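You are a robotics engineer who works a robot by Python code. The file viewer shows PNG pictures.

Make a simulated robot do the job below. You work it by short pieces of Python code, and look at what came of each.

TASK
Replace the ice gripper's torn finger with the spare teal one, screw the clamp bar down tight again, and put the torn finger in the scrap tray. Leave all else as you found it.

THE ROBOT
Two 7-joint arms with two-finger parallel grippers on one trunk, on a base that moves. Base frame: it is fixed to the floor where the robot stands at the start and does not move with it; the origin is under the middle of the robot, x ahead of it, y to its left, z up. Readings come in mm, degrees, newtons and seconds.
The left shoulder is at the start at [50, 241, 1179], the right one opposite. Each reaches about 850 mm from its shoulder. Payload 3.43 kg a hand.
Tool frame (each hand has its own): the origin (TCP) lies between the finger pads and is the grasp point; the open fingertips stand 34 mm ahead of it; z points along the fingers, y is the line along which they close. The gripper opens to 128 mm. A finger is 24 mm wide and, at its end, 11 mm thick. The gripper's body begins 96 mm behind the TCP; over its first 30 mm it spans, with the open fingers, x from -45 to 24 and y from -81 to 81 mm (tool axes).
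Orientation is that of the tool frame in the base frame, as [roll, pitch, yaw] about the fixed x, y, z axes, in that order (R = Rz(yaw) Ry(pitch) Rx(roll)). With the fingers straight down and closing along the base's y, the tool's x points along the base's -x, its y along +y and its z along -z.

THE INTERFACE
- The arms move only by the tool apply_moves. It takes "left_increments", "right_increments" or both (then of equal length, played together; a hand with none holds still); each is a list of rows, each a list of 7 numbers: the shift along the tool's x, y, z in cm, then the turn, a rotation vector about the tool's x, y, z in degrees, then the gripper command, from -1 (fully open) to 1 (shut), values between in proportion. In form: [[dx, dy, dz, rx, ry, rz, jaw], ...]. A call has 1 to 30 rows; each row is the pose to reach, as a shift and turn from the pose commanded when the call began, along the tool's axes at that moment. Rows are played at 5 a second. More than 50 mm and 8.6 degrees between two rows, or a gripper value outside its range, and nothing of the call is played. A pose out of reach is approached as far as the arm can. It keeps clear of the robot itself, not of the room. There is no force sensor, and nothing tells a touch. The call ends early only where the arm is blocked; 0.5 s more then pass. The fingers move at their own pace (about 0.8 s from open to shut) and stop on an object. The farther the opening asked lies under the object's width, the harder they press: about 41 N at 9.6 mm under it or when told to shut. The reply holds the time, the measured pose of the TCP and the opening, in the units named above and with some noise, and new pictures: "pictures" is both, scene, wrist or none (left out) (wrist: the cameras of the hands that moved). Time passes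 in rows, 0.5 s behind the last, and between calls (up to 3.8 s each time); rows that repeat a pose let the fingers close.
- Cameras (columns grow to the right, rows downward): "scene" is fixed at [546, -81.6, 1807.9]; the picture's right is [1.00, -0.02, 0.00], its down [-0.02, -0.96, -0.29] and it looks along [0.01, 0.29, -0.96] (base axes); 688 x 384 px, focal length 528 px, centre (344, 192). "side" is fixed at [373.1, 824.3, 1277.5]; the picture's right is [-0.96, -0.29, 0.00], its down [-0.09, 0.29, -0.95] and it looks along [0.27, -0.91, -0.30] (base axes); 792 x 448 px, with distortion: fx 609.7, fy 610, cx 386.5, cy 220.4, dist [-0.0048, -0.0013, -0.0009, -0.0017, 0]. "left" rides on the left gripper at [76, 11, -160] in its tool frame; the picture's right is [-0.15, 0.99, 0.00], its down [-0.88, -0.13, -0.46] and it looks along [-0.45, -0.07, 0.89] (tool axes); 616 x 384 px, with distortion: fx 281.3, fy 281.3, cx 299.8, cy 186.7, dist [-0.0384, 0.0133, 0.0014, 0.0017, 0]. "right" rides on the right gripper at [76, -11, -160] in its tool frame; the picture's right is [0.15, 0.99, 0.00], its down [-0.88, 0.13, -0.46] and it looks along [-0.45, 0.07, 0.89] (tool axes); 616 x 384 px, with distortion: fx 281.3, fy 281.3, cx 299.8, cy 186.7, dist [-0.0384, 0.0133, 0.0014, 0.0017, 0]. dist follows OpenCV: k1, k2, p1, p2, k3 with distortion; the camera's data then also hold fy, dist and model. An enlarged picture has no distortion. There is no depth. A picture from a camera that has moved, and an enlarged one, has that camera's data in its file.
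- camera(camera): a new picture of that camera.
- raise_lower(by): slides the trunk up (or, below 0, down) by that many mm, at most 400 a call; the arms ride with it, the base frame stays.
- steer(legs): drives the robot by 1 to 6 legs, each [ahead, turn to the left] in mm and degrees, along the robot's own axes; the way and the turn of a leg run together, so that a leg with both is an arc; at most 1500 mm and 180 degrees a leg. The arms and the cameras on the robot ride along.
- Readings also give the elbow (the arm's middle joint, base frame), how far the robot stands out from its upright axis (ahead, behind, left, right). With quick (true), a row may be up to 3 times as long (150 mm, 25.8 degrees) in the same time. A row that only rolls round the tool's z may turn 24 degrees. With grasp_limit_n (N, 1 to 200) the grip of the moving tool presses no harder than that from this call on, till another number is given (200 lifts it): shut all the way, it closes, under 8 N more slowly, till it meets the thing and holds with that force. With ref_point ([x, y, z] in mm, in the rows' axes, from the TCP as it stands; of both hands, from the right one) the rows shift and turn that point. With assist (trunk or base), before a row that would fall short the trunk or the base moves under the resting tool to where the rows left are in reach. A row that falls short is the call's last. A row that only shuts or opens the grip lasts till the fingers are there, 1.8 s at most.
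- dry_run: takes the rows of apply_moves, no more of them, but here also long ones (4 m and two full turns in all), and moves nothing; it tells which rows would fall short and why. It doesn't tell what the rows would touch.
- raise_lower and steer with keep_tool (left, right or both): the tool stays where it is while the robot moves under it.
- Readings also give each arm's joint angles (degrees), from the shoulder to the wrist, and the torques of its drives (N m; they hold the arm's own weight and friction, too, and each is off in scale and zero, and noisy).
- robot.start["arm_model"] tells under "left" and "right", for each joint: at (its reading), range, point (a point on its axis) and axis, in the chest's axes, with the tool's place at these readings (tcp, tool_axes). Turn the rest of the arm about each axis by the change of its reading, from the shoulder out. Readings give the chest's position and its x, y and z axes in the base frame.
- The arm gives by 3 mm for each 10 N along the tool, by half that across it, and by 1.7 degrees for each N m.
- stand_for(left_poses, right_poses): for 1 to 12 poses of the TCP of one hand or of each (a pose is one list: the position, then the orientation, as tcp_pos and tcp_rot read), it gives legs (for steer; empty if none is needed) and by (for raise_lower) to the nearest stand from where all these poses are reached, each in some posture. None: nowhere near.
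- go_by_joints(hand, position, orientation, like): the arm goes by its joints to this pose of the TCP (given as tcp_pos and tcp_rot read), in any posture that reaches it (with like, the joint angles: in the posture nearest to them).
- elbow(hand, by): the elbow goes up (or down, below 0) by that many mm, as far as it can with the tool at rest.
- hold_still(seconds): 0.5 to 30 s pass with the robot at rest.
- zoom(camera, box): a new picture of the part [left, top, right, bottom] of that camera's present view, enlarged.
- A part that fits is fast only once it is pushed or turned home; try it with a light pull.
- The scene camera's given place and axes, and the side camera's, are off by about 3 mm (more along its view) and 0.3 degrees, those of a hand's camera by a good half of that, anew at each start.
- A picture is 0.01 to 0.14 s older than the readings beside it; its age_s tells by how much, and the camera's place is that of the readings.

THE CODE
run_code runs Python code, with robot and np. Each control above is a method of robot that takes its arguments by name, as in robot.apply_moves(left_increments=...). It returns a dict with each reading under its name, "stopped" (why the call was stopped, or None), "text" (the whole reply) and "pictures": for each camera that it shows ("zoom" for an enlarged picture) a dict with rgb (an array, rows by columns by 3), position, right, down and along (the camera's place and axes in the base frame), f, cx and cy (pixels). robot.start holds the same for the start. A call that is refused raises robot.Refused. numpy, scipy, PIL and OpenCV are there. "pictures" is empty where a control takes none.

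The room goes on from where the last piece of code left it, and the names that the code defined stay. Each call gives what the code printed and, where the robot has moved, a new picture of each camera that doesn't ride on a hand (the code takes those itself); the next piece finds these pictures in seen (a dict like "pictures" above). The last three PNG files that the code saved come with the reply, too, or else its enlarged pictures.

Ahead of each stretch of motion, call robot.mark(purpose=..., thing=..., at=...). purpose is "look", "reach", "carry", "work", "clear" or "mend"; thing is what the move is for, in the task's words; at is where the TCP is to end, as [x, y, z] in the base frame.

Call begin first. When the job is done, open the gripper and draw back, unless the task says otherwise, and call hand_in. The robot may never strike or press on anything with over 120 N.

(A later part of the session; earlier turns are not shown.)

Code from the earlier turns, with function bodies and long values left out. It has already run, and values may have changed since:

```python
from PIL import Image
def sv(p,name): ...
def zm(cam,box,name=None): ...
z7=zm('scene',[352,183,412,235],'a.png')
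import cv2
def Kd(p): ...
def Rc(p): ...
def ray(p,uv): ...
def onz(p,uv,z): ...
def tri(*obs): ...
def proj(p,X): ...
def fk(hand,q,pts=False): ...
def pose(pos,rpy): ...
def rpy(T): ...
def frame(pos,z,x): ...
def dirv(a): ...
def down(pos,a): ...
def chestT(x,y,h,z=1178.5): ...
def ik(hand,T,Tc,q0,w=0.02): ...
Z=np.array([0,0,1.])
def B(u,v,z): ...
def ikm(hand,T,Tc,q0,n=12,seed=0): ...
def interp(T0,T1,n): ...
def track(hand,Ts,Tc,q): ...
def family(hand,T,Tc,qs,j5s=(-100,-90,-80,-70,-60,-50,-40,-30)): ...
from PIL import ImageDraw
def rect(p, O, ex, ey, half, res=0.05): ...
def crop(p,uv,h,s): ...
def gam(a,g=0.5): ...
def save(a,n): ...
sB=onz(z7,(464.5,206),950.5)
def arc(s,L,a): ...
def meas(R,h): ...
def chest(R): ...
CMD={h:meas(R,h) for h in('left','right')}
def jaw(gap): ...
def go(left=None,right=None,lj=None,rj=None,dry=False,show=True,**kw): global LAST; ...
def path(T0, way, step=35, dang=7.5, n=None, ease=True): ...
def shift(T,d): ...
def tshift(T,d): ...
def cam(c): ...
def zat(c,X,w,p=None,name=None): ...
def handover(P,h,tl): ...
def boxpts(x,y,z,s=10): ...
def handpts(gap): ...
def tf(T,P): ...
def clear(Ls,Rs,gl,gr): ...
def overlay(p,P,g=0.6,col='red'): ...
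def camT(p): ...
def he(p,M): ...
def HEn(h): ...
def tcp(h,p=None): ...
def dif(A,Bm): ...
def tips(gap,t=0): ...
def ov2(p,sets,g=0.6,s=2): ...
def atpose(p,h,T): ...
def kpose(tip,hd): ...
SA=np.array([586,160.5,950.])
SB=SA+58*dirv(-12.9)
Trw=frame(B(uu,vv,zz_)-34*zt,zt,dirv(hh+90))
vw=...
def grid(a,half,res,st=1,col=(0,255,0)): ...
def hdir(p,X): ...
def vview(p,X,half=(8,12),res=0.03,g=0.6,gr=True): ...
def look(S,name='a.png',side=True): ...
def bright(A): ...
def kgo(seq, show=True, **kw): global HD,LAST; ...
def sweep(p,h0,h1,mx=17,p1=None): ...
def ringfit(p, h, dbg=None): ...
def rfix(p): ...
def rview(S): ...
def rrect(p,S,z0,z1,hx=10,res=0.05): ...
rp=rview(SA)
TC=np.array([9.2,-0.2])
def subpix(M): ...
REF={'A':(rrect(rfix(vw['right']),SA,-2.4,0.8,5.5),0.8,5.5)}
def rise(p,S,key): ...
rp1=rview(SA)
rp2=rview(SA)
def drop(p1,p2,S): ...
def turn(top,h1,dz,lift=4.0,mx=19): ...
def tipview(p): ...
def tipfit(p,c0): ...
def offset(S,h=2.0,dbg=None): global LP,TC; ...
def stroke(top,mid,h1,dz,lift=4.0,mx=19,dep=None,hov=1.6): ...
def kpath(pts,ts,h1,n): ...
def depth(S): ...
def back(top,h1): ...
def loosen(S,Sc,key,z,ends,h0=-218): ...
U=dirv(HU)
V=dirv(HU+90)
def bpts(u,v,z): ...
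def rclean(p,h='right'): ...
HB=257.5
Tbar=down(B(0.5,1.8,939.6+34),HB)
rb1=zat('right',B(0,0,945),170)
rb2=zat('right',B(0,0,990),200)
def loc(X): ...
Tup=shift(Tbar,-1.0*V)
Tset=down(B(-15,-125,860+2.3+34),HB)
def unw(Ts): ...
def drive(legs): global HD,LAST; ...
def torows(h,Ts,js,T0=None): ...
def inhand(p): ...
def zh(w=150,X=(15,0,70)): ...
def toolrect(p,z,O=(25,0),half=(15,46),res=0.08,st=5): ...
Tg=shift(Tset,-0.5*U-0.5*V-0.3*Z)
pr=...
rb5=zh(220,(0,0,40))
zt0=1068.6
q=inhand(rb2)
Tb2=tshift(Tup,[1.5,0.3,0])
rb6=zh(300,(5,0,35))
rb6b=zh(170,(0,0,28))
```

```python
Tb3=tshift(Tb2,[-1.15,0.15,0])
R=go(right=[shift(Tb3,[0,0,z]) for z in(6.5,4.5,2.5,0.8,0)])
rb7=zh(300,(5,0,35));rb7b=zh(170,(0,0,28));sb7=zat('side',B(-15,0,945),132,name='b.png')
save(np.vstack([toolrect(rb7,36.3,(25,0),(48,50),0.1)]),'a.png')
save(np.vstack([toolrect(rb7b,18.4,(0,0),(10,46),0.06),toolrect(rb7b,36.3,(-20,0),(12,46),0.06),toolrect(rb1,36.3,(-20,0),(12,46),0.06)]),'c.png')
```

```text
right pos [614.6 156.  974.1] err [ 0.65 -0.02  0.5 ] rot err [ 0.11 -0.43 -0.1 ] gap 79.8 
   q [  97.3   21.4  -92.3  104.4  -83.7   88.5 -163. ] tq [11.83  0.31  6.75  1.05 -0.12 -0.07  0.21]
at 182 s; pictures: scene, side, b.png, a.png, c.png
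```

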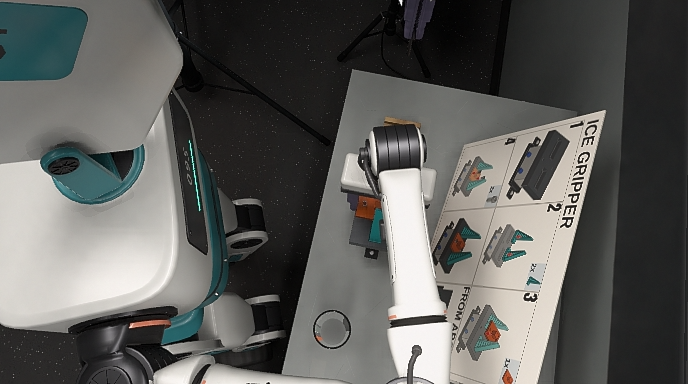

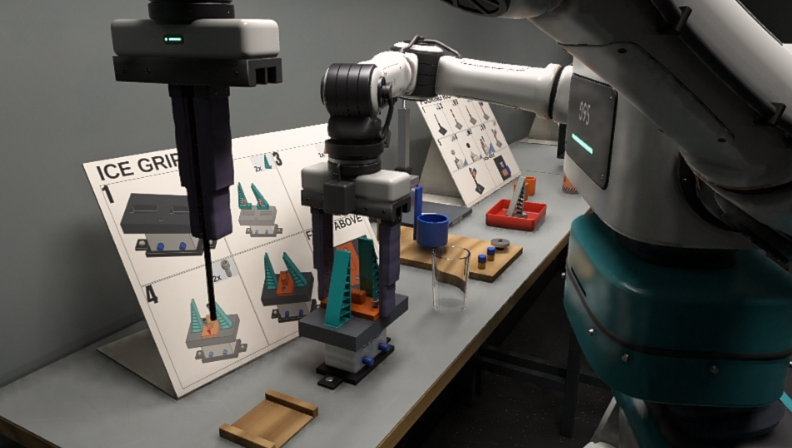

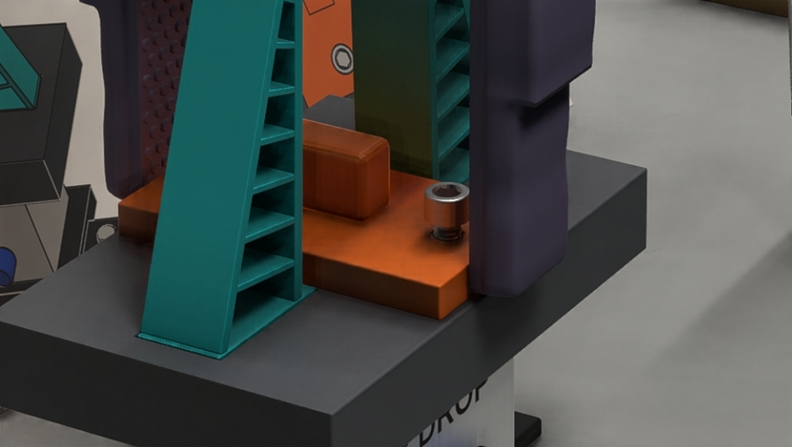

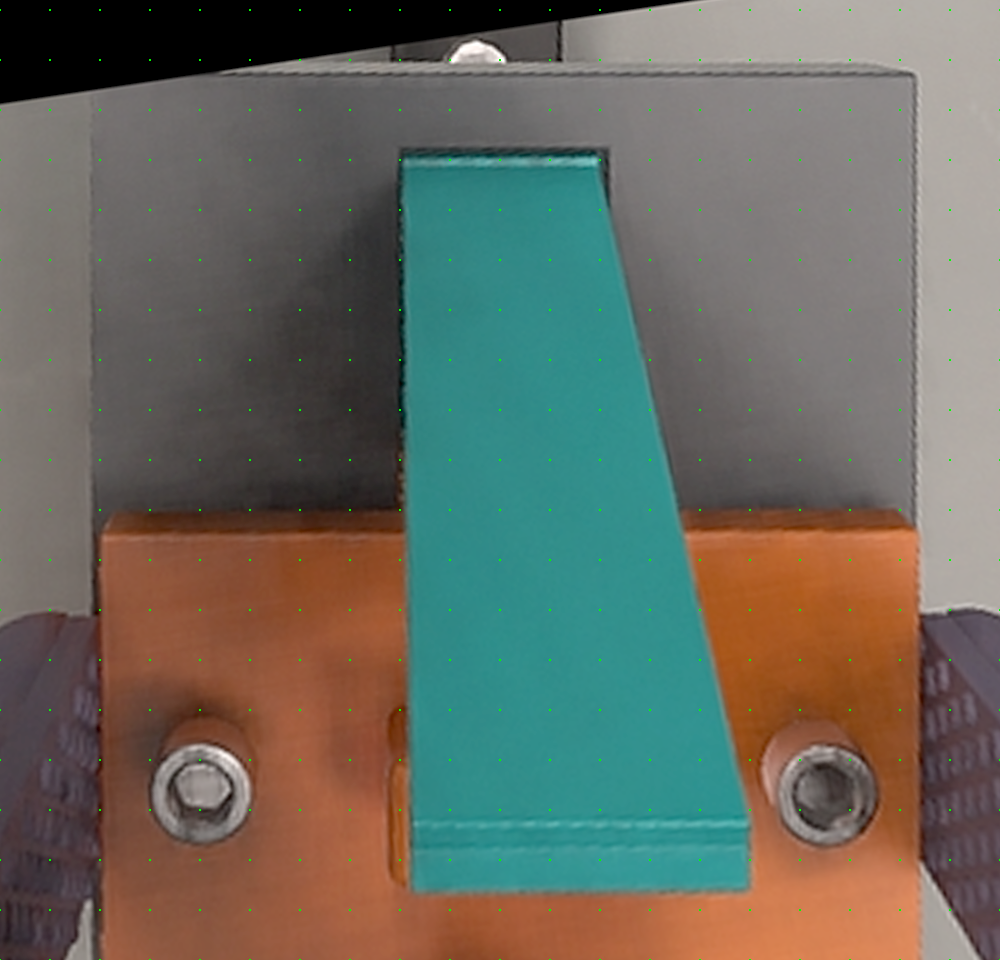

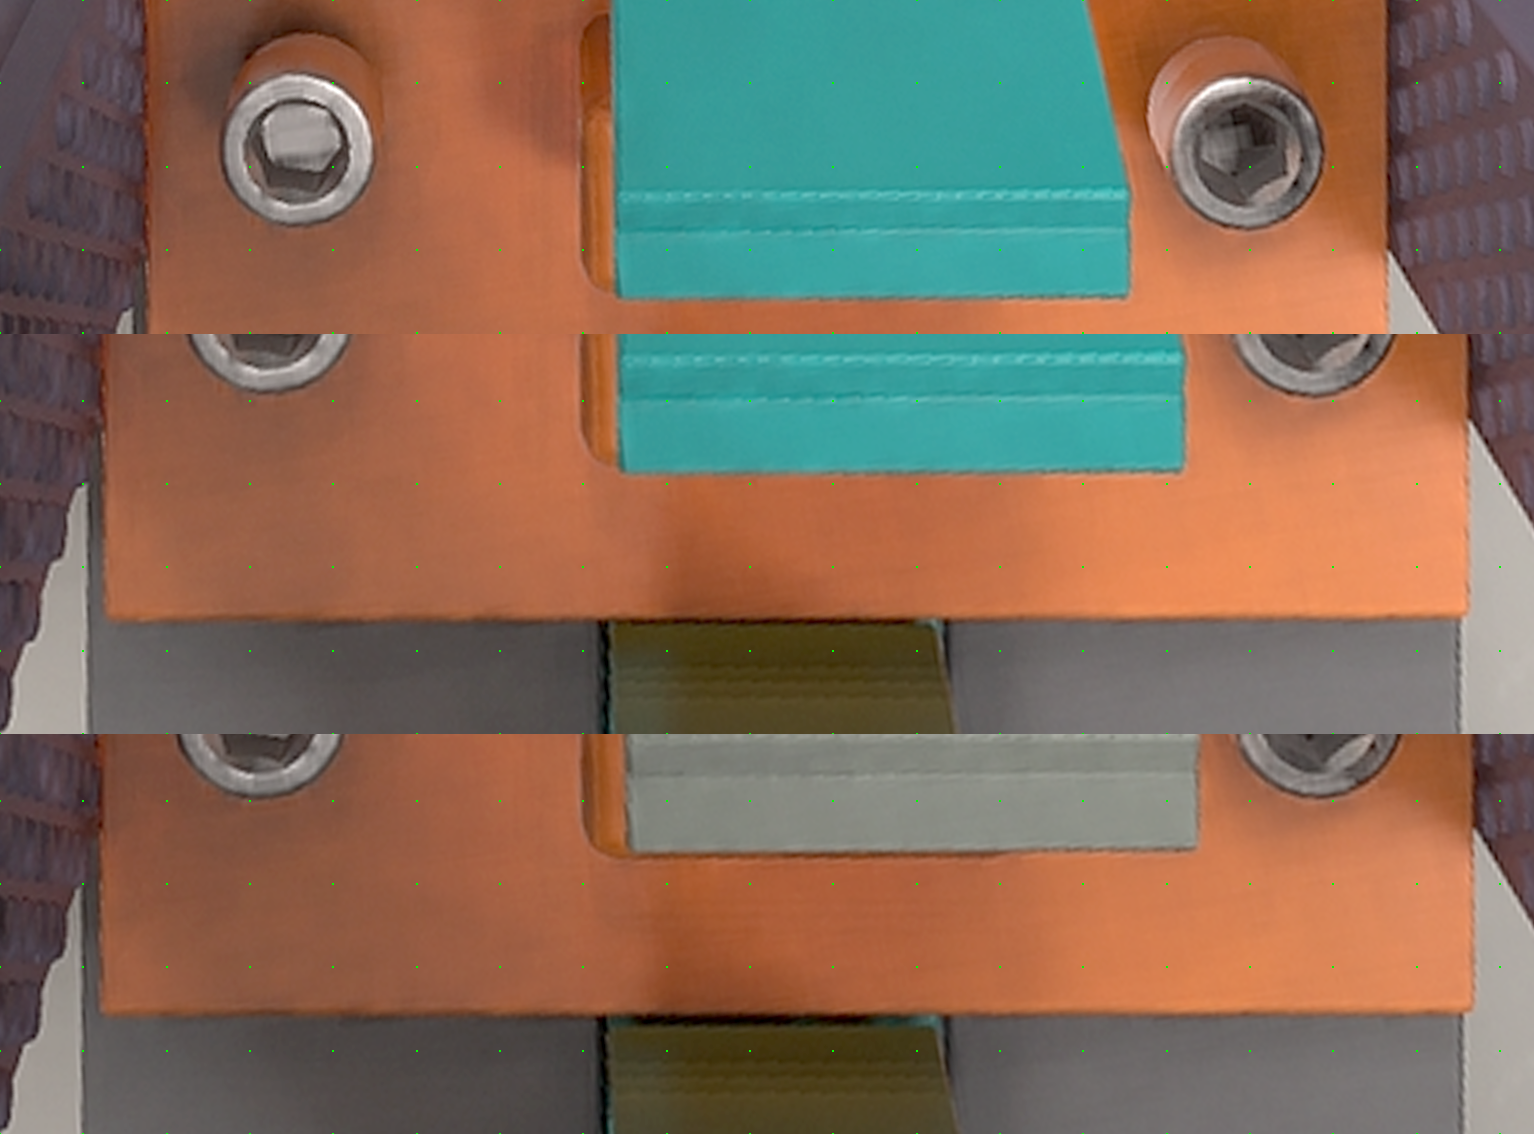

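```python
q=rclean(rb7b);ims=[]
def spokes(a,ph,res,r=3.0):
    im=Image.fromarray(a);d=ImageDraw.Draw(im);c=a.shape[0]/2
    return np.array(im)
for y,x in((28.8,0.9),(-28.1,1.0)):
    X=tf(CMD['right'],np.array([x,y,18.4]));zz=zat('right',X,103);ims.append(grid(gam(rect(rclean(zz),X,[1,0,0],[0,1,0],6,0.02),.8),6,0.02))
save(np.hstack(ims),'a.png')
```

```text
at 182 s; pictures: a.png
```

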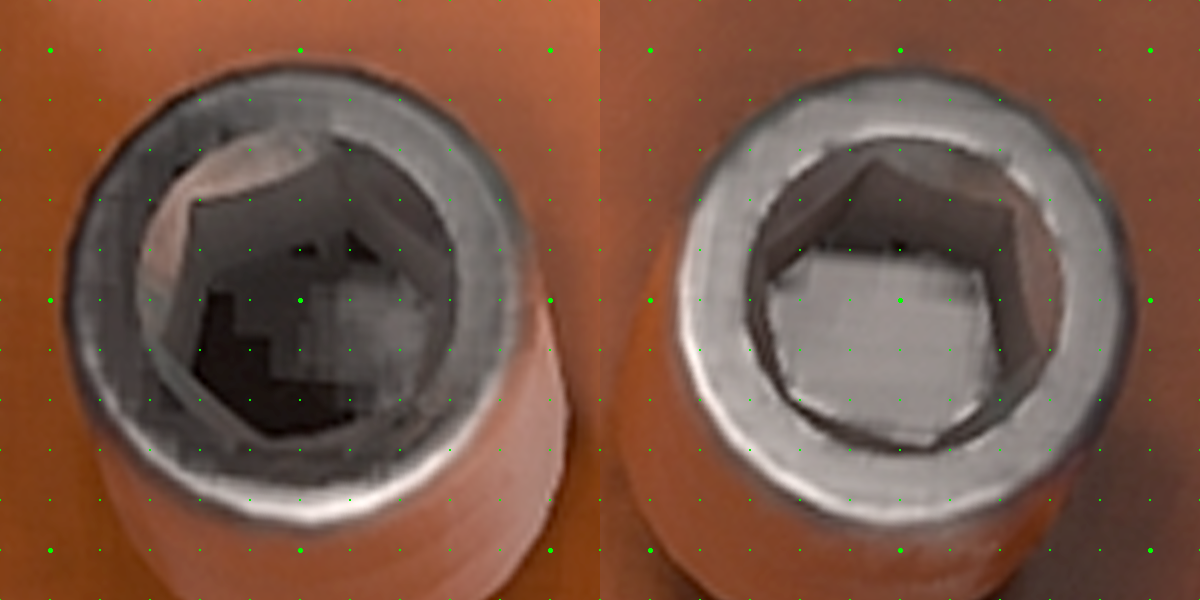

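```python
robot.mark(purpose='clear',thing='clamp bar',at=Trw[:3,3].tolist())
T=CMD['right']
R=go(right=[T,shift(T,[0,0,8]),shift(T,[0,0,26])],rj=jaw(92),show=False)
TIP=np.array([9.7,0,111.5])
SAc=np.array([586.0,162.4,951.2]);zA=4.0
pr=path(CMD['right'],[down(B(0,-22,1037),HB),frame(B(12,-94,1058),V*0.15-Z,dirv(242)),Trw],step=25,dang=8.2)
pl=path(CMD['left'],[kpose(B(-38,95,1025),81),kpose(B(-34,14,992),78.5),kpose(SAc+[0,0,zA+10],78.5),kpose(SAc+[0,0,zA+2.6],78.5)],step=28)
pl=[CMD['left']]*5+pl+[pl[-1]]
print(len(pl),len(pr));print(clear(pl,pr,4,92))
r=go(left=pl,right=pr,dry=True)
if 'every row' in r['text']:
    robot.mark(purpose='carry',thing='hex key to the near screw',at=pl[-1][:3,3].tolist())
    R=go(left=pl,right=pr,rj=np.interp(np.arange(len(pr)),[7,12],[jaw(92),jaw(28)]).tolist());HD=78.5
    d,s=offset(SA+[0,0,zA],2.8);print(d,s,TC)
    v=look(SA+[0,0,zA],'a.png');save(tipview(LP),'b.png')
```

```text
17 17
[[148. 154. 163. 176. 195. 203. 205. 194. 178. 159. 139. 114.  91.  77.  70.  74.  77.]
 [206. 206. 206. 206. 206. 190. 173. 152. 129. 105.  86.  72.  59.  46.  29.  12.  12.]
 [ 33.  34.  35.  36.  32.  28.  32.  35.  38.  40.  43.  46.  47.  48.  49.  50.  49.]]
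every row is in reach
left pos [ 584.6  153.4 1068.8] err [ 0.53  0.51 -0.5 ] rot err [-0.39  0.08 -0.2 ] gap 3.8 
   q [ 124.4    6.3 -103.9   94.6  -55.9   79.2  147.4] tq [12.92  3.32  5.1  -3.49  0.03  0.11 -0.08]
right pos [ 629.2   -2.4 1033.2] err [ 0.65 -0.8   0.35] rot err [0.2  0.02 0.1 ] gap 31.4 
   q [  92.3   74.8  -83.2  121.   -63.2   69.3 -129.5] tq [ 8.88  0.43  7.03  1.09  0.28 -0.32  0.2 ]
[-1.18 -1.29  0.  ] 2.69 [ 9.68 -0.22]
at 187 s; pictures: scene, side, a.png, b.png
```

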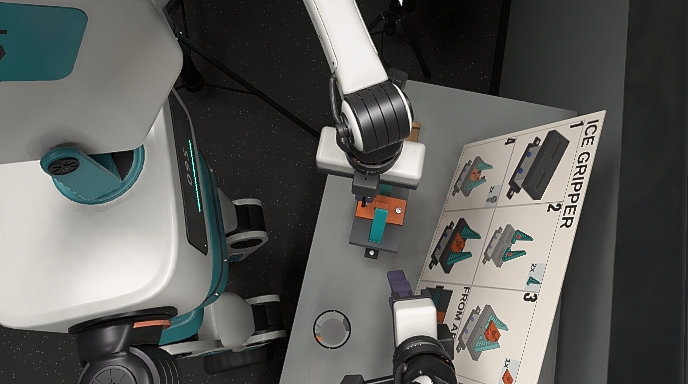

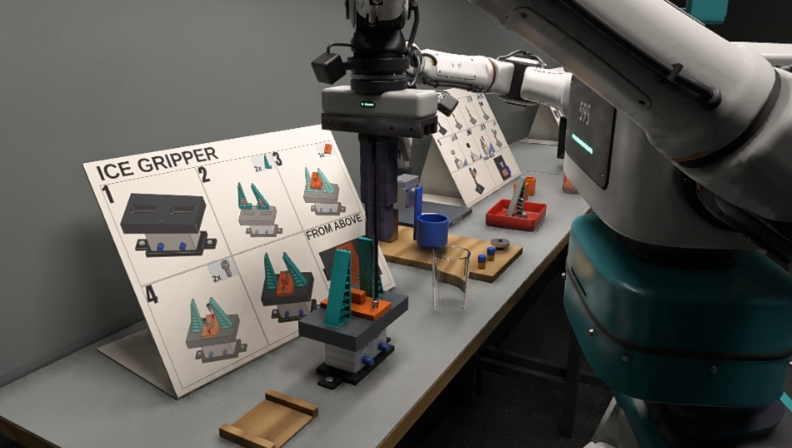

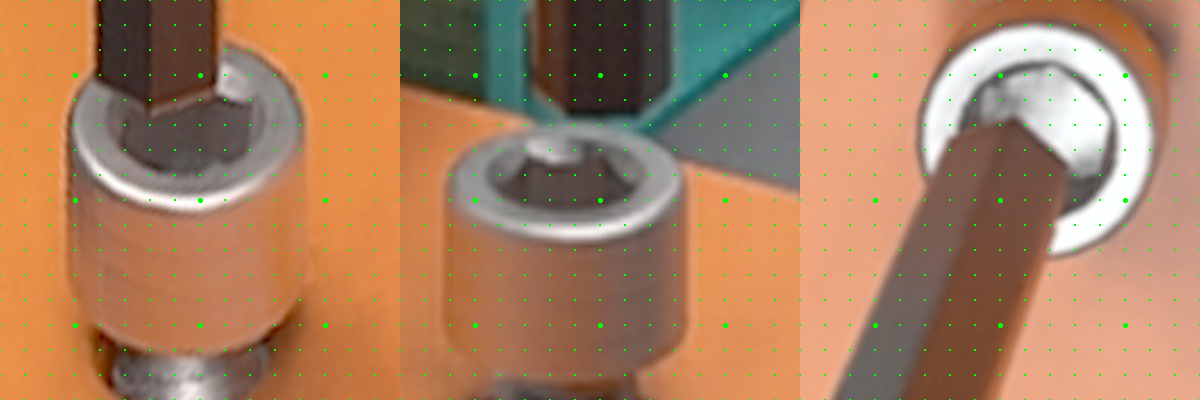

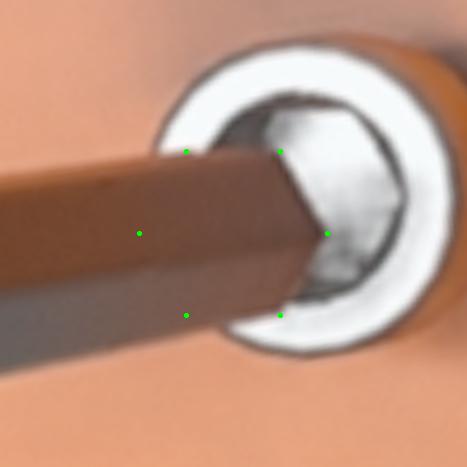

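```python
TIP=np.array([8.6,0,111.5])
SAc=np.array([586.8,162.45,950.7])
RFIX=camT(cam('right'))
rpA=rview(SA)
REF['A']=(rrect(rpA,SA,4-2.2,4+1.2,5.5),1.2,5.5);print(rise(rpA,SA,'A'))
robot.mark(purpose='work',thing='near screw: tighten',at=kpose(SAc-[0,0,3.7],-160)[:3,3].tolist())
top=SAc+[0,0,4.0]
R=kgo([(top+[0,0,1.5],78.5),(top+[0,0,0.6],78.5),(top+[0,0,-1.2],78.5),(top+[0,0,-4.0],78.5)])
print(depth(SA+[0,0,4]),rise(rview(SA),SA,'A'))
v=look(SA+[0,0,2],'a.png')
```

```text
(4.0, 0.0, 1.0)
hd 78.5 err [ 0.31  1.68  1.5  -0.37  0.18 -0.2 ] gap 3.8 q [ 123.8    6.2 -104.5   94.8  -56.4   78.5  147.4] tq [12.43  2.31  4.89 -3.67  0.01  0.15 -0.1 ]
(2.95, array([ 0.01, -0.21])) (3.9, 0.16, 0.99)
at 188 s; pictures: scene, side, a.png
```

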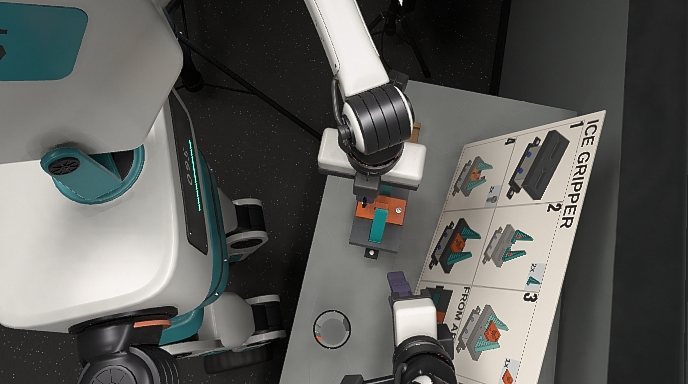

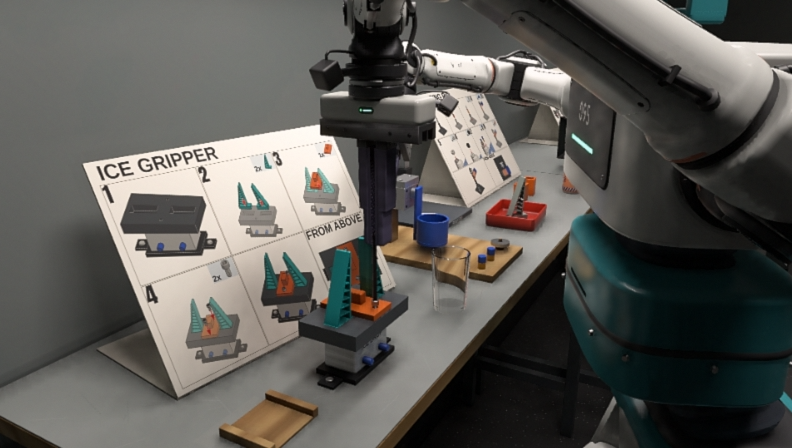

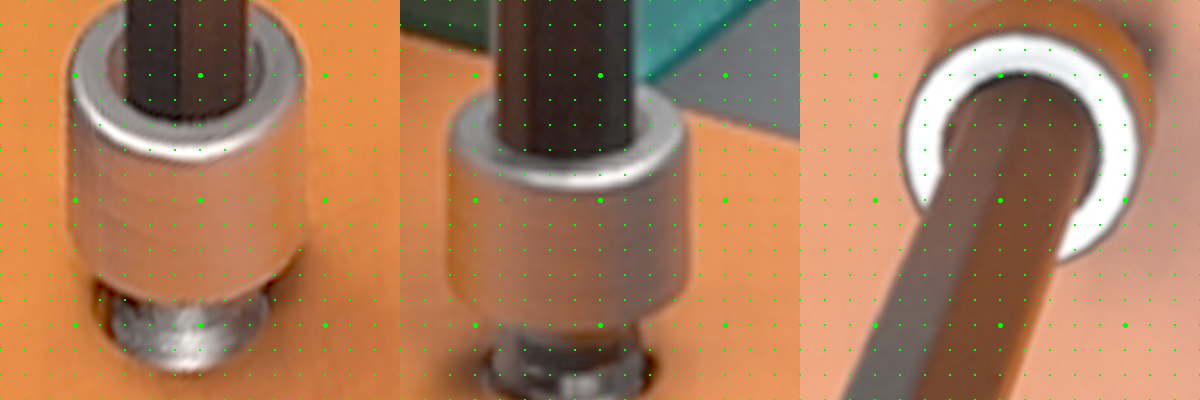

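```python
DEP=4.2
R=turn(top,-224.5,-0.84,mx=16)
m=rise(rview(SA),SA,'A');print(m,R['left_joint angles'],R['left_joint torques']);zA=m[0]
v=look(SA+[0,0,2],'a.png')
```

```text
(3.0, 0.18, 0.97) [101.9, 6.9, -80.0, 93.0, -77.7, 100.3, -148.1] [13.96, 1.28, 6.07, -1.13, 0.05, 0.11, -0.05]
at 193 s; pictures: scene, side, a.png
```

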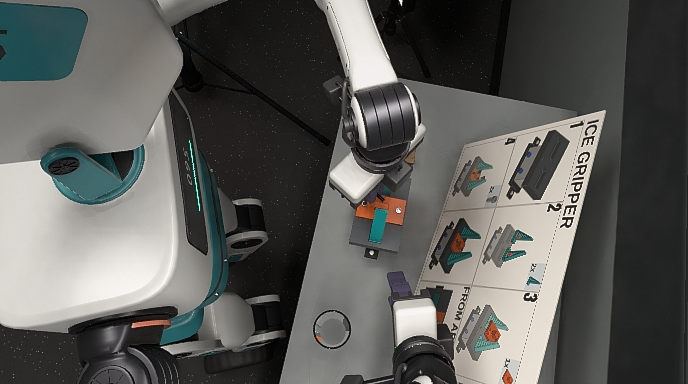

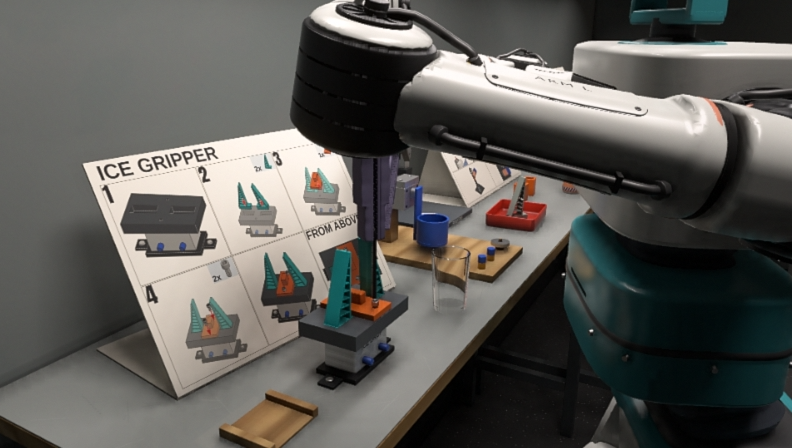

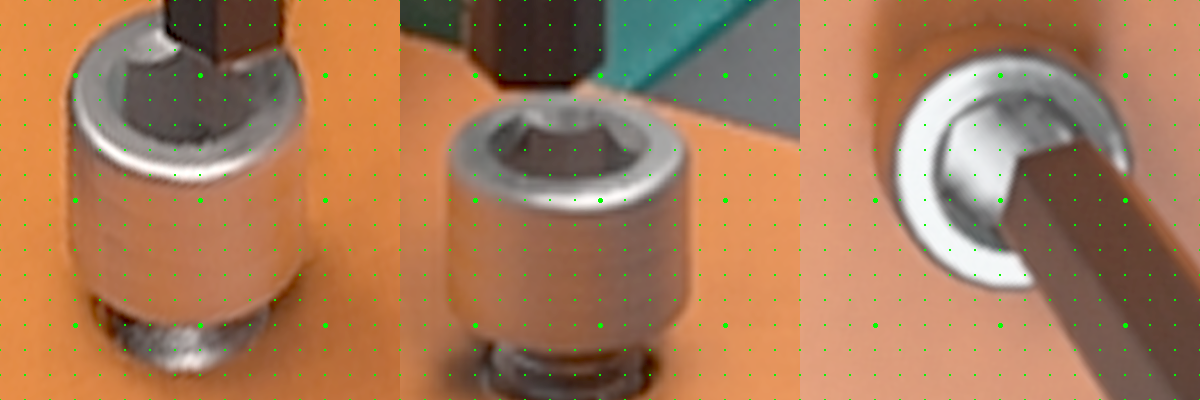

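```python
DEP=3.9
def offset(S,h=2.0,dbg=None):
    global TC,LP
    LP=p=zat('left',S,103);t,ts=tipfit(p,TC)
    if ts>0.3 and np.linalg.norm(t-TC)<0.6: TC=t
    else: print('tip fit doubtful',t,ts)
    c,s=ringfit(p,h,dbg);d=CMD['left'][:3,:2]@(TC-c);return d,round(s,2)
def tighten(S,Sc,key,z,n,h0=78.5,h1=-224.5):
    for i in range(n):
        top=Sc+[0,0,z]
        back(top,h0)
        d,s=offset(S+[0,0,z],1.9)
        if s<2.3 or np.linalg.norm(d)>1.5: print('check offset',d,s);break
        r=stroke(top-0.7*d,top-0.2*d,h1,(h1-h0)/360,mx=18);m=rise(rview(S),S,key);print('offset',d[:2],s,'TC',TC,'rise',m,'step',round(m[0]-z,2),'gap',r['left_finger_gap'],r['left_joint angles'][6])
        Sc[:2]-=0.3*d[:2]
        step=m[0]-z;z=m[0]
        if r['stopped'] or abs(step+0.83)>0.3: break
    return z
SAc[0]-=0.4
zA=tighten(SA,SAc,'A',3.1,3)
v=look(SA,'a.png')
```

```text
offset [1.01 0.12] 2.73 TC [9.9  0.29] rise (2.23, 0.1, 0.97) step -0.87 gap 3.8 -147.6
offset [ 0.66 -1.  ] 2.76 TC [9.67 0.37] rise (1.26, 0.27, 0.95) step -0.97 gap 3.8 -147.9
offset [-0.21 -0.7 ] 2.72 TC [ 9.7  -0.07] rise (0.55, 0.21, 0.93) step -0.71 gap 3.8 -147.9
at 220 s; pictures: scene, side, a.png
```

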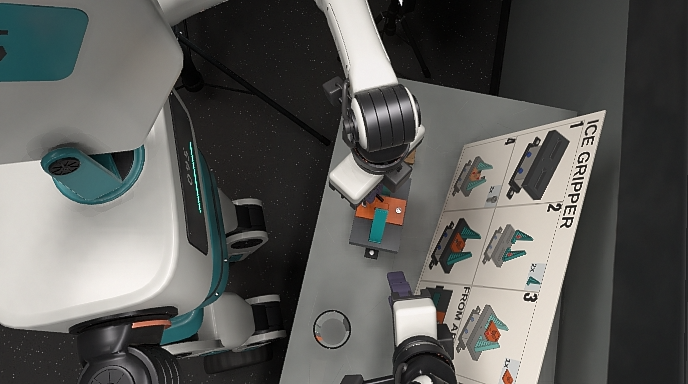

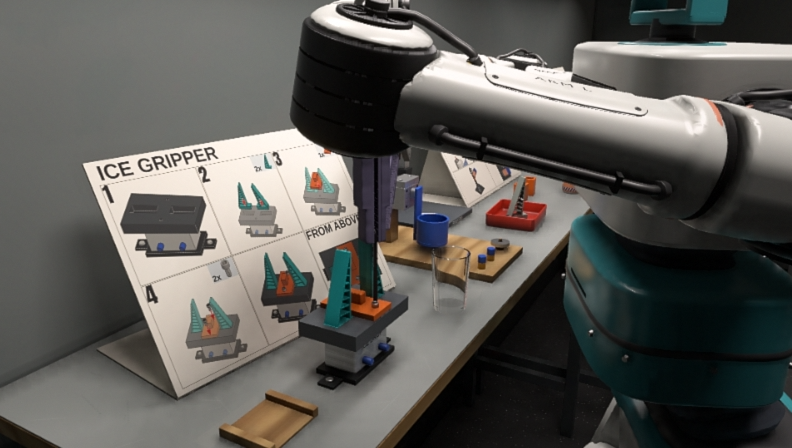

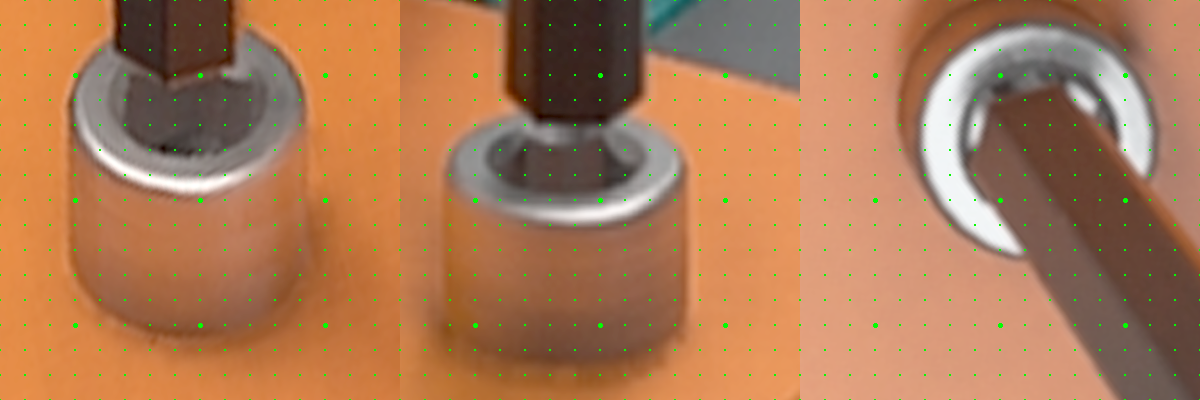

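```python
def final(S,Sc,key,z,h0,hstop,lim=0.35,step=7,hmin=-232):
    top=Sc+[0,0,z];back(top,h0)
    d,s=offset(S+[0,0,z],1.9);print('offset',d,s,TC)
    if s<2.3 or np.linalg.norm(d)>1.5: return None
    r=stroke(top-0.7*d,top-0.3*d,hstop,(hstop-h0)/360,lift=0,mx=17)
    mid=Sc-0.3*d+[0,0,-DEP-0.2]
    return snug(r,mid,S,key,lim,step,hmin)
def state(r,S,key):
    M=meas(r,'left');e=dif(M,CMD['left']);t=r['left_joint torques']
    print('hd',round(HD,1),'tq7',t[6],'tq56',t[4:6],'roll err',round(e[5],2),'gap',r['left_finger_gap'],'rise',rise(rview(S),S,key));return t[6],e[5],r['left_finger_gap']
def snug(r,mid,S,key,lim,step,hmin):
    t,e,g=state(r,S,key)
    while abs(t+0.04)<lim and g<4.4 and HD-step>hmin and not r['stopped']:
        st=step if abs(t+0.04)<0.15 else 3
        r=kgo([(mid,HD-st)],show=False);t,e,g=state(r,S,key)
    return mid
midA=final(SA,SAc,'A',0.62,78.5,-145)
v=look(SA,'a.png')
```

```text
offset [-0.27 -0.4   0.  ] 2.73 [ 9.7  -0.11]
hd -145.0 tq7 -0.14 tq56 [0.4, -0.01] roll err -0.1 gap 3.8 rise (0.05, 0.27, 0.93)
hd -152.0 tq7 -0.16 tq56 [0.1, -0.1] roll err -0.1 gap 3.8 rise (0.01, 0.32, 0.93)
hd -159.0 tq7 -0.19 tq56 [0.55, -0.08] roll err -0.1 gap 3.8 rise (0.02, 0.16, 0.93)
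hd -162.0 tq7 -0.09 tq56 [0.47, -0.14] roll err -0.1 gap 3.8 rise (-0.01, 0.04, 0.93)
hd -169.0 tq7 -0.16 tq56 [0.51, -0.14] roll err -0.1 gap 3.8 rise (0.01, 0.13, 0.93)
hd -176.0 tq7 -0.21 tq56 [0.22, -0.11] roll err 0.2 gap 3.8 rise (0.0, 0.27, 0.93)
hd -179.0 tq7 -0.2 tq56 [0.13, 0.06] roll err 0.3 gap 3.8 rise (-0.1, 0.31, 0.93)
hd -182.0 tq7 -0.25 tq56 [0.1, 0.18] roll err 0.3 gap 3.8 rise (0.03, 0.24, 0.92)
hd -185.0 tq7 -0.22 tq56 [0.11, 0.23] roll err 0.4 gap 3.8 rise (0.01, 0.29, 0.92)
hd -188.0 tq7 -0.28 tq56 [0.16, 0.05] roll err 0.4 gap 3.8 rise (0.04, 0.26, 0.92)
hd -191.0 tq7 -0.24 tq56 [0.14, 0.12] roll err 0.4 gap 3.8 rise (0.01, 0.29, 0.92)
hd -194.0 tq7 -0.27 tq56 [0.16, 0.03] roll err 0.3 gap 3.8 rise (-0.06, 0.25, 0.92)
hd -197.0 tq7 -0.16 tq56 [0.25, 0.01] roll err 0.4 gap 3.8 rise (-0.04, 0.28, 0.91)
hd -204.0 tq7 -0.26 tq56 [0.18, -0.14] roll err 0.3 gap 3.8 rise (-0.09, 0.28, 0.93)
hd -207.0 tq7 -0.29 tq56 [0.13, -0.12] roll err 0.7 gap 3.8 rise (-0.08, 0.3, 0.93)
hd -210.0 tq7 -0.33 tq56 [0.11, 0.14] roll err 0.2 gap 3.8 rise (-0.04, 0.29, 0.92)
hd -213.0 tq7 -0.29 tq56 [0.08, 0.18] roll err 0.5 gap 3.8 rise (0.02, 0.32, 0.92)
hd -216.0 tq7 -0.31 tq56 [0.17, 0.14] roll err 0.1 gap 3.8 rise (-0.04, 0.27, 0.92)
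hd -219.0 tq7 -0.32 tq56 [0.32, 0.33] roll err 0.5 gap 3.8 rise (0.13, 0.06, 0.92)
hd -222.0 tq7 -0.31 tq56 [0.53, 0.11] roll err 0.2 gap 3.8 rise (0.02, 0.06, 0.92)
hd -225.0 tq7 -0.33 tq56 [0.39, 0.24] roll err 0.3 gap 3.8 rise (-0.01, 0.05, 0.93)
at 238 s; pictures: scene, side, a.png
```

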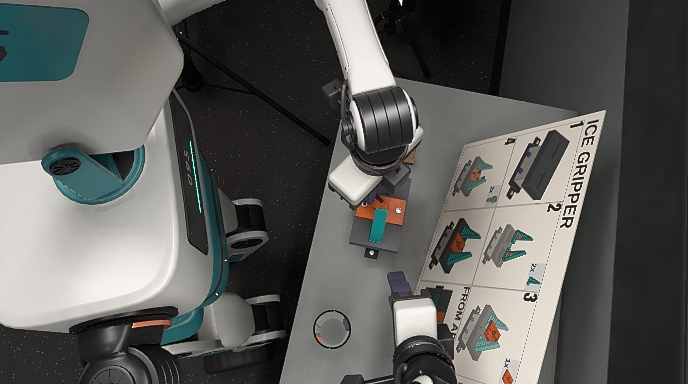

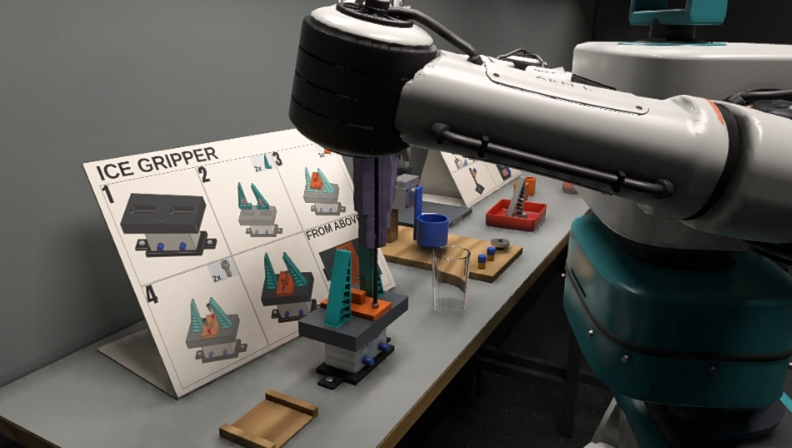

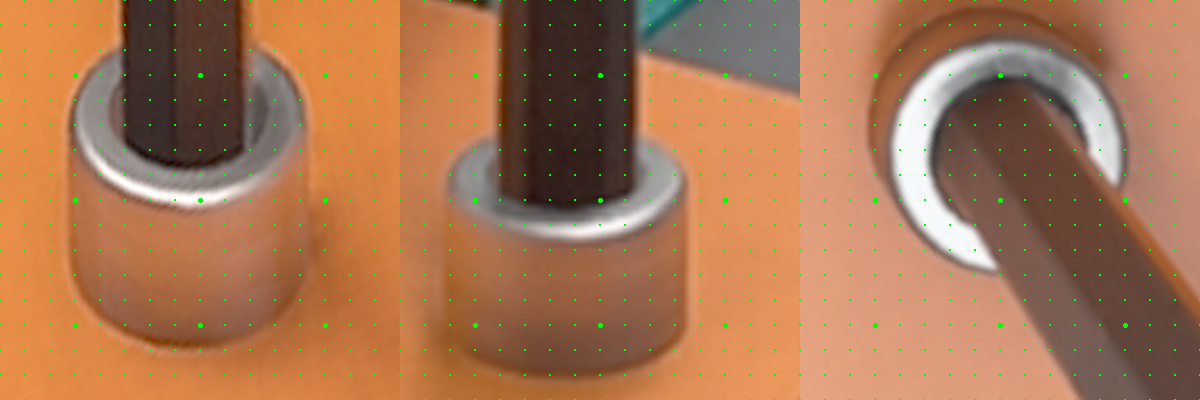

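```python
for h in(-234,-243):
    r=kgo([(midA,(HD+h)/2),(midA,h)],show=False);t,e,g=state(r,SA,'A');print(r['left_joint angles'])
    if abs(t)>0.5 or g>4.3: break
v=look(SA,'a.png')
```

```text
hd -234 tq7 -0.38 tq56 [0.5, 0.28] roll err 0.1 gap 3.8 rise (0.04, 0.07, 0.92)
[101.6, 7.5, -81.2, 94.6, -77.8, 98.8, -156.6]
hd -243 tq7 -0.41 tq56 [0.43, 0.66] roll err 0.4 gap 3.8 rise (0.29, -0.01, 0.93)
[101.0, 7.4, -80.5, 94.5, -78.1, 99.4, -165.3]
at 240 s; pictures: scene, side, a.png
```

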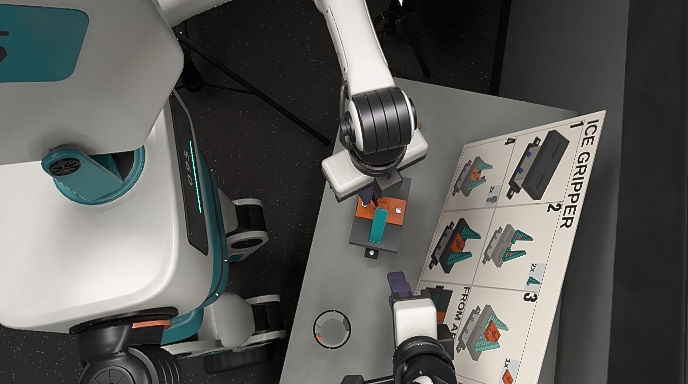

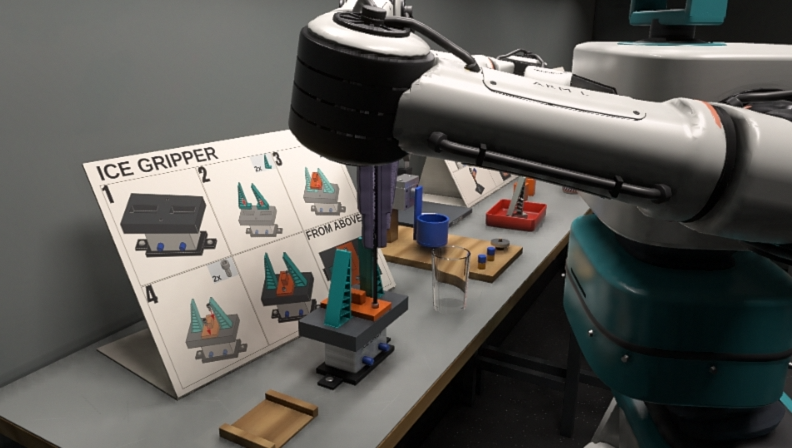

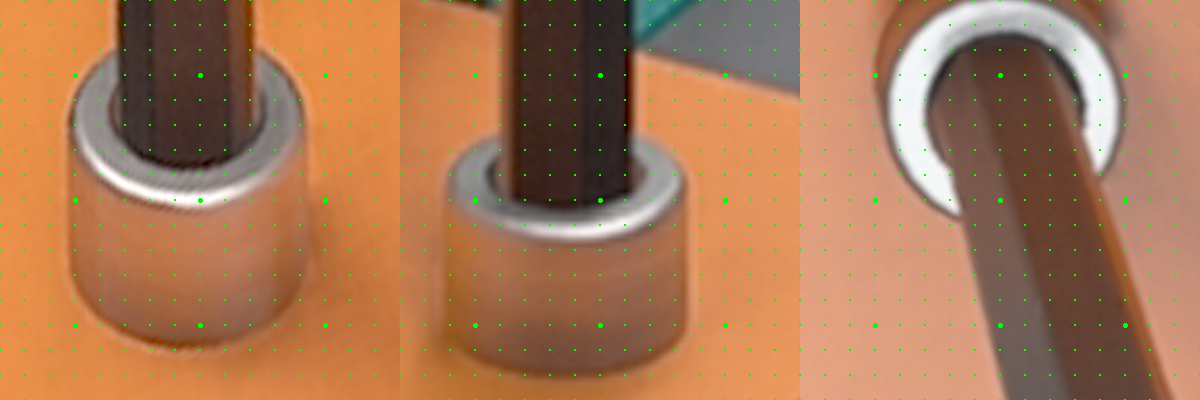

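```python
def relrise(p,p0,S,tz):
    t=rrect(p0,S,tz-2.4,tz+0.8,5.5);A=rrect(p,S,-8,12,12);x,y,m=subpix(cv2.matchTemplate(A,t,cv2.TM_CCOEFF_NORMED));a=12-y*.05-0.8-tz
    out=[]
    ex=hdir(p0,S)[1]
    for c in (B(-40,-21.6,945),):
        uv=proj(p0,c)[0];o,vv=ray(p0,uv);d=hdir(p0,S)[0];X=o+vv*((S-o)@d)/(vv@d)
        t=rect(p0,X,ex,Z,(5,7),0.05);A=rect(p,X,ex,Z,(8,10),0.05);x,y,m2=subpix(cv2.matchTemplate(A,t,cv2.TM_CCOEFF_NORMED));out.append((3-y*.05,m2))
    return round(float(a),3),round(float(out[0][0]),3),round(float(a-out[0][0]),3),round(m,2),round(out[0][1],2)
p0=vw['right'];q0=dict(p0)
def same(p): 
    q=dict(p)
    for k in('position','right','down','along'): q[k]=p0[k]
    return q
for n,p,deg in(('after 1',rp,262),('after 2',rp1,566),('after 2 in',rp2,566)): print(n,relrise(same(p),p0,SA,0),deg/360)
save(np.hstack([rrect(same(p),SA,-26,8,16,0.06) for p in(p0,rp,rp1)]),'a.png')
```

```text
after 1 (0.738, 0.104, 0.634, 0.98, 1.0) 0.7277777777777777
after 2 (1.541, 0.067, 1.473, 0.98, 1.0) 1.5722222222222222
after 2 in (1.56, 0.081, 1.479, 0.97, 1.0) 1.5722222222222222
at 240 s; pictures: a.png
```

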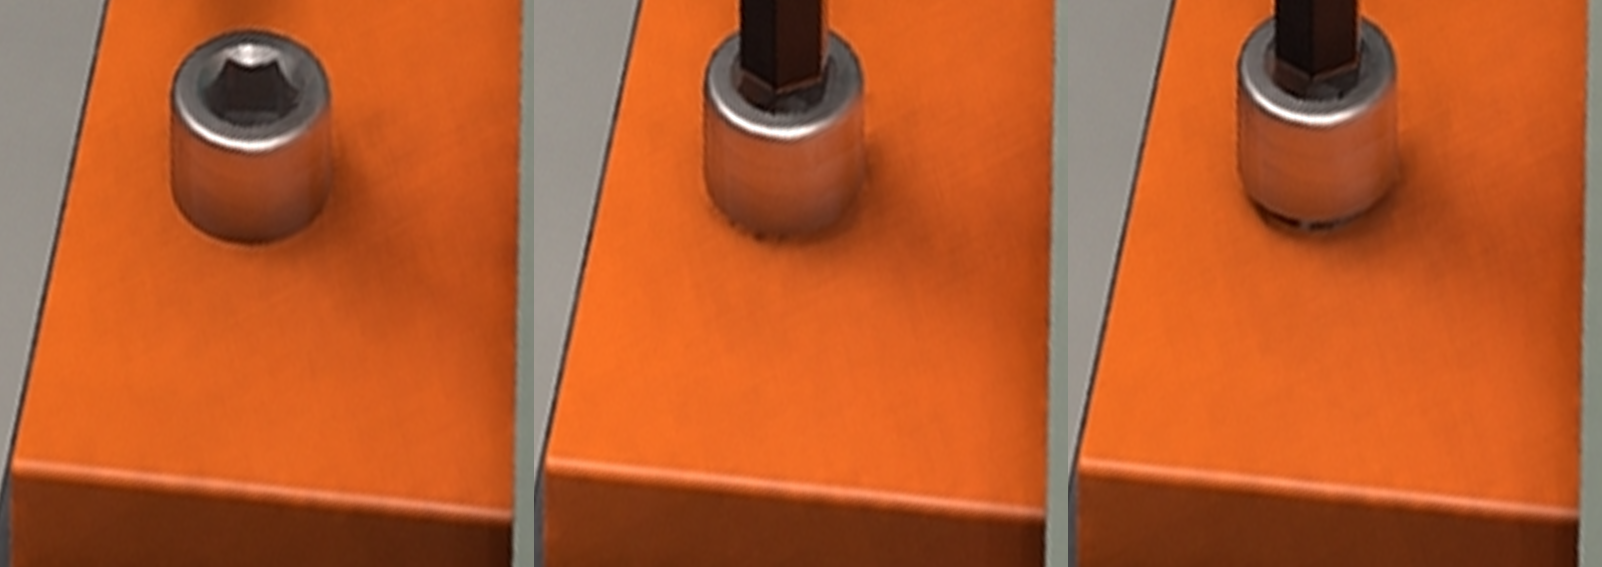

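```python
zz=zat('scene',SB,115)
save(np.hstack([grid(rect(zz,sB+[0,0,4],[1,0,0],[0,1,0],7,0.025),7,0.025),grid(rect(z7,sB,[1,0,0],[0,1,0],7,0.025),7,0.025)]),'a.png')
save(np.vstack([rect(p,B(15,-2,945),U,V,(30,26),0.1) for p in(zz,z7)]),'b.png')
```

```text
at 240 s; pictures: a.png, b.png
```

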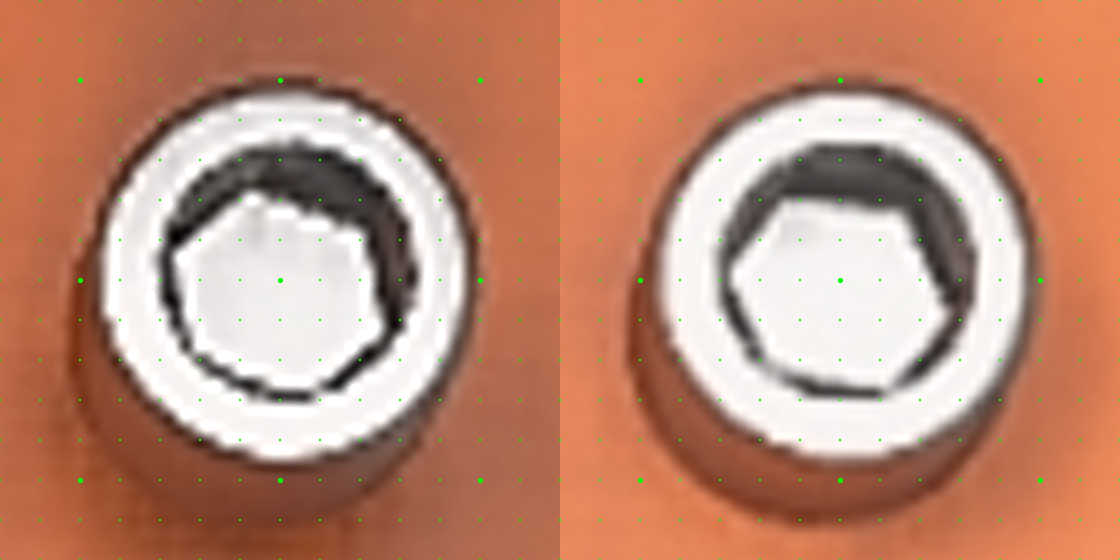

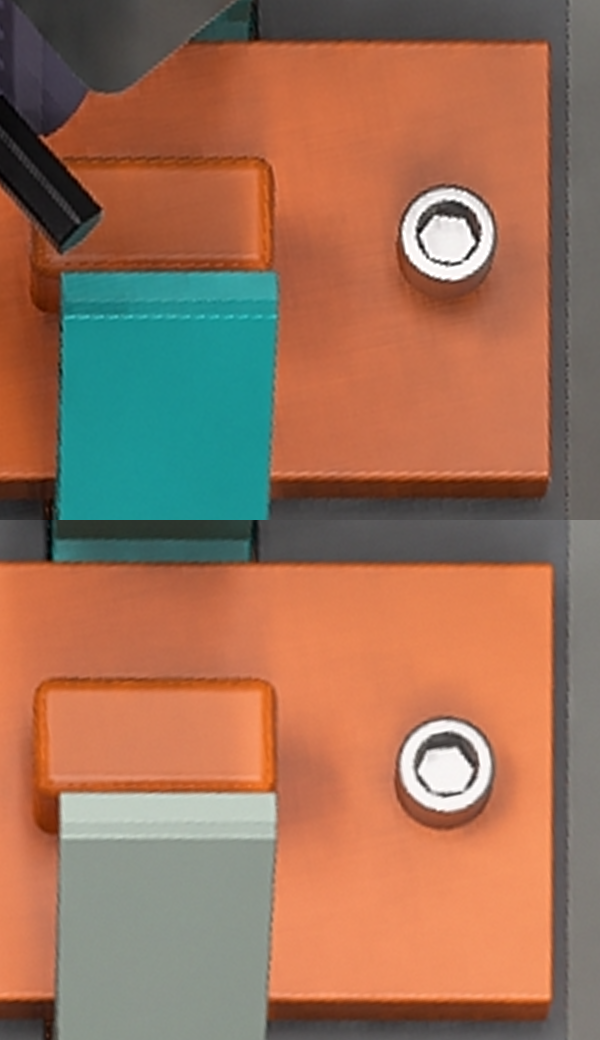

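```python
R=kgo([(midA,-240.5),(midA+[0,0,3],-240.5),(midA+[0,0,9],-240.5)],show=False)
SBc=SAc+58*dirv(-12.9)
robot.mark(purpose='carry',thing='hex key to the far screw',at=kpose(SBc+[0,0,6],100.3)[:3,3].tolist())
seq=kpath([SAc+[2,0,19],(SAc+SBc)/2+[0,0,24],SBc+[-2,0,20],SBc+[0,0,8.5]],[0,.2,.48,.74,1],100.3,17)
print(len(seq),np.abs(np.diff([HD]+[h for _,h in seq])).max())
R=kgo(seq+[(SBc+[0,0,6.6],100.3),(SBc+[0,0,6.4],100.3)],quick=True)
d,s=offset(SB+[0,0,4],2.6);print(d,s,TC)
v=look(SB+[0,0,4],'a.png',side=False);rpB2=rview(SB)
v2=look(SA,'b.png')
```

```text
17 21.16770186335407
hd 100.3 err [ 0.56 -0.81 -0.1  -0.14 -0.33 -0.1 ] gap 3.8 q [ 131.8   -5.3 -120.5   78.1  -39.9   73.2  152.2] tq [12.76  4.    3.42 -4.94  0.    0.02 -0.11]
[ 0.6  -1.02  0.  ] 2.6 [9.52 0.24]
at 245 s; pictures: scene, side, a.png, b.png
```

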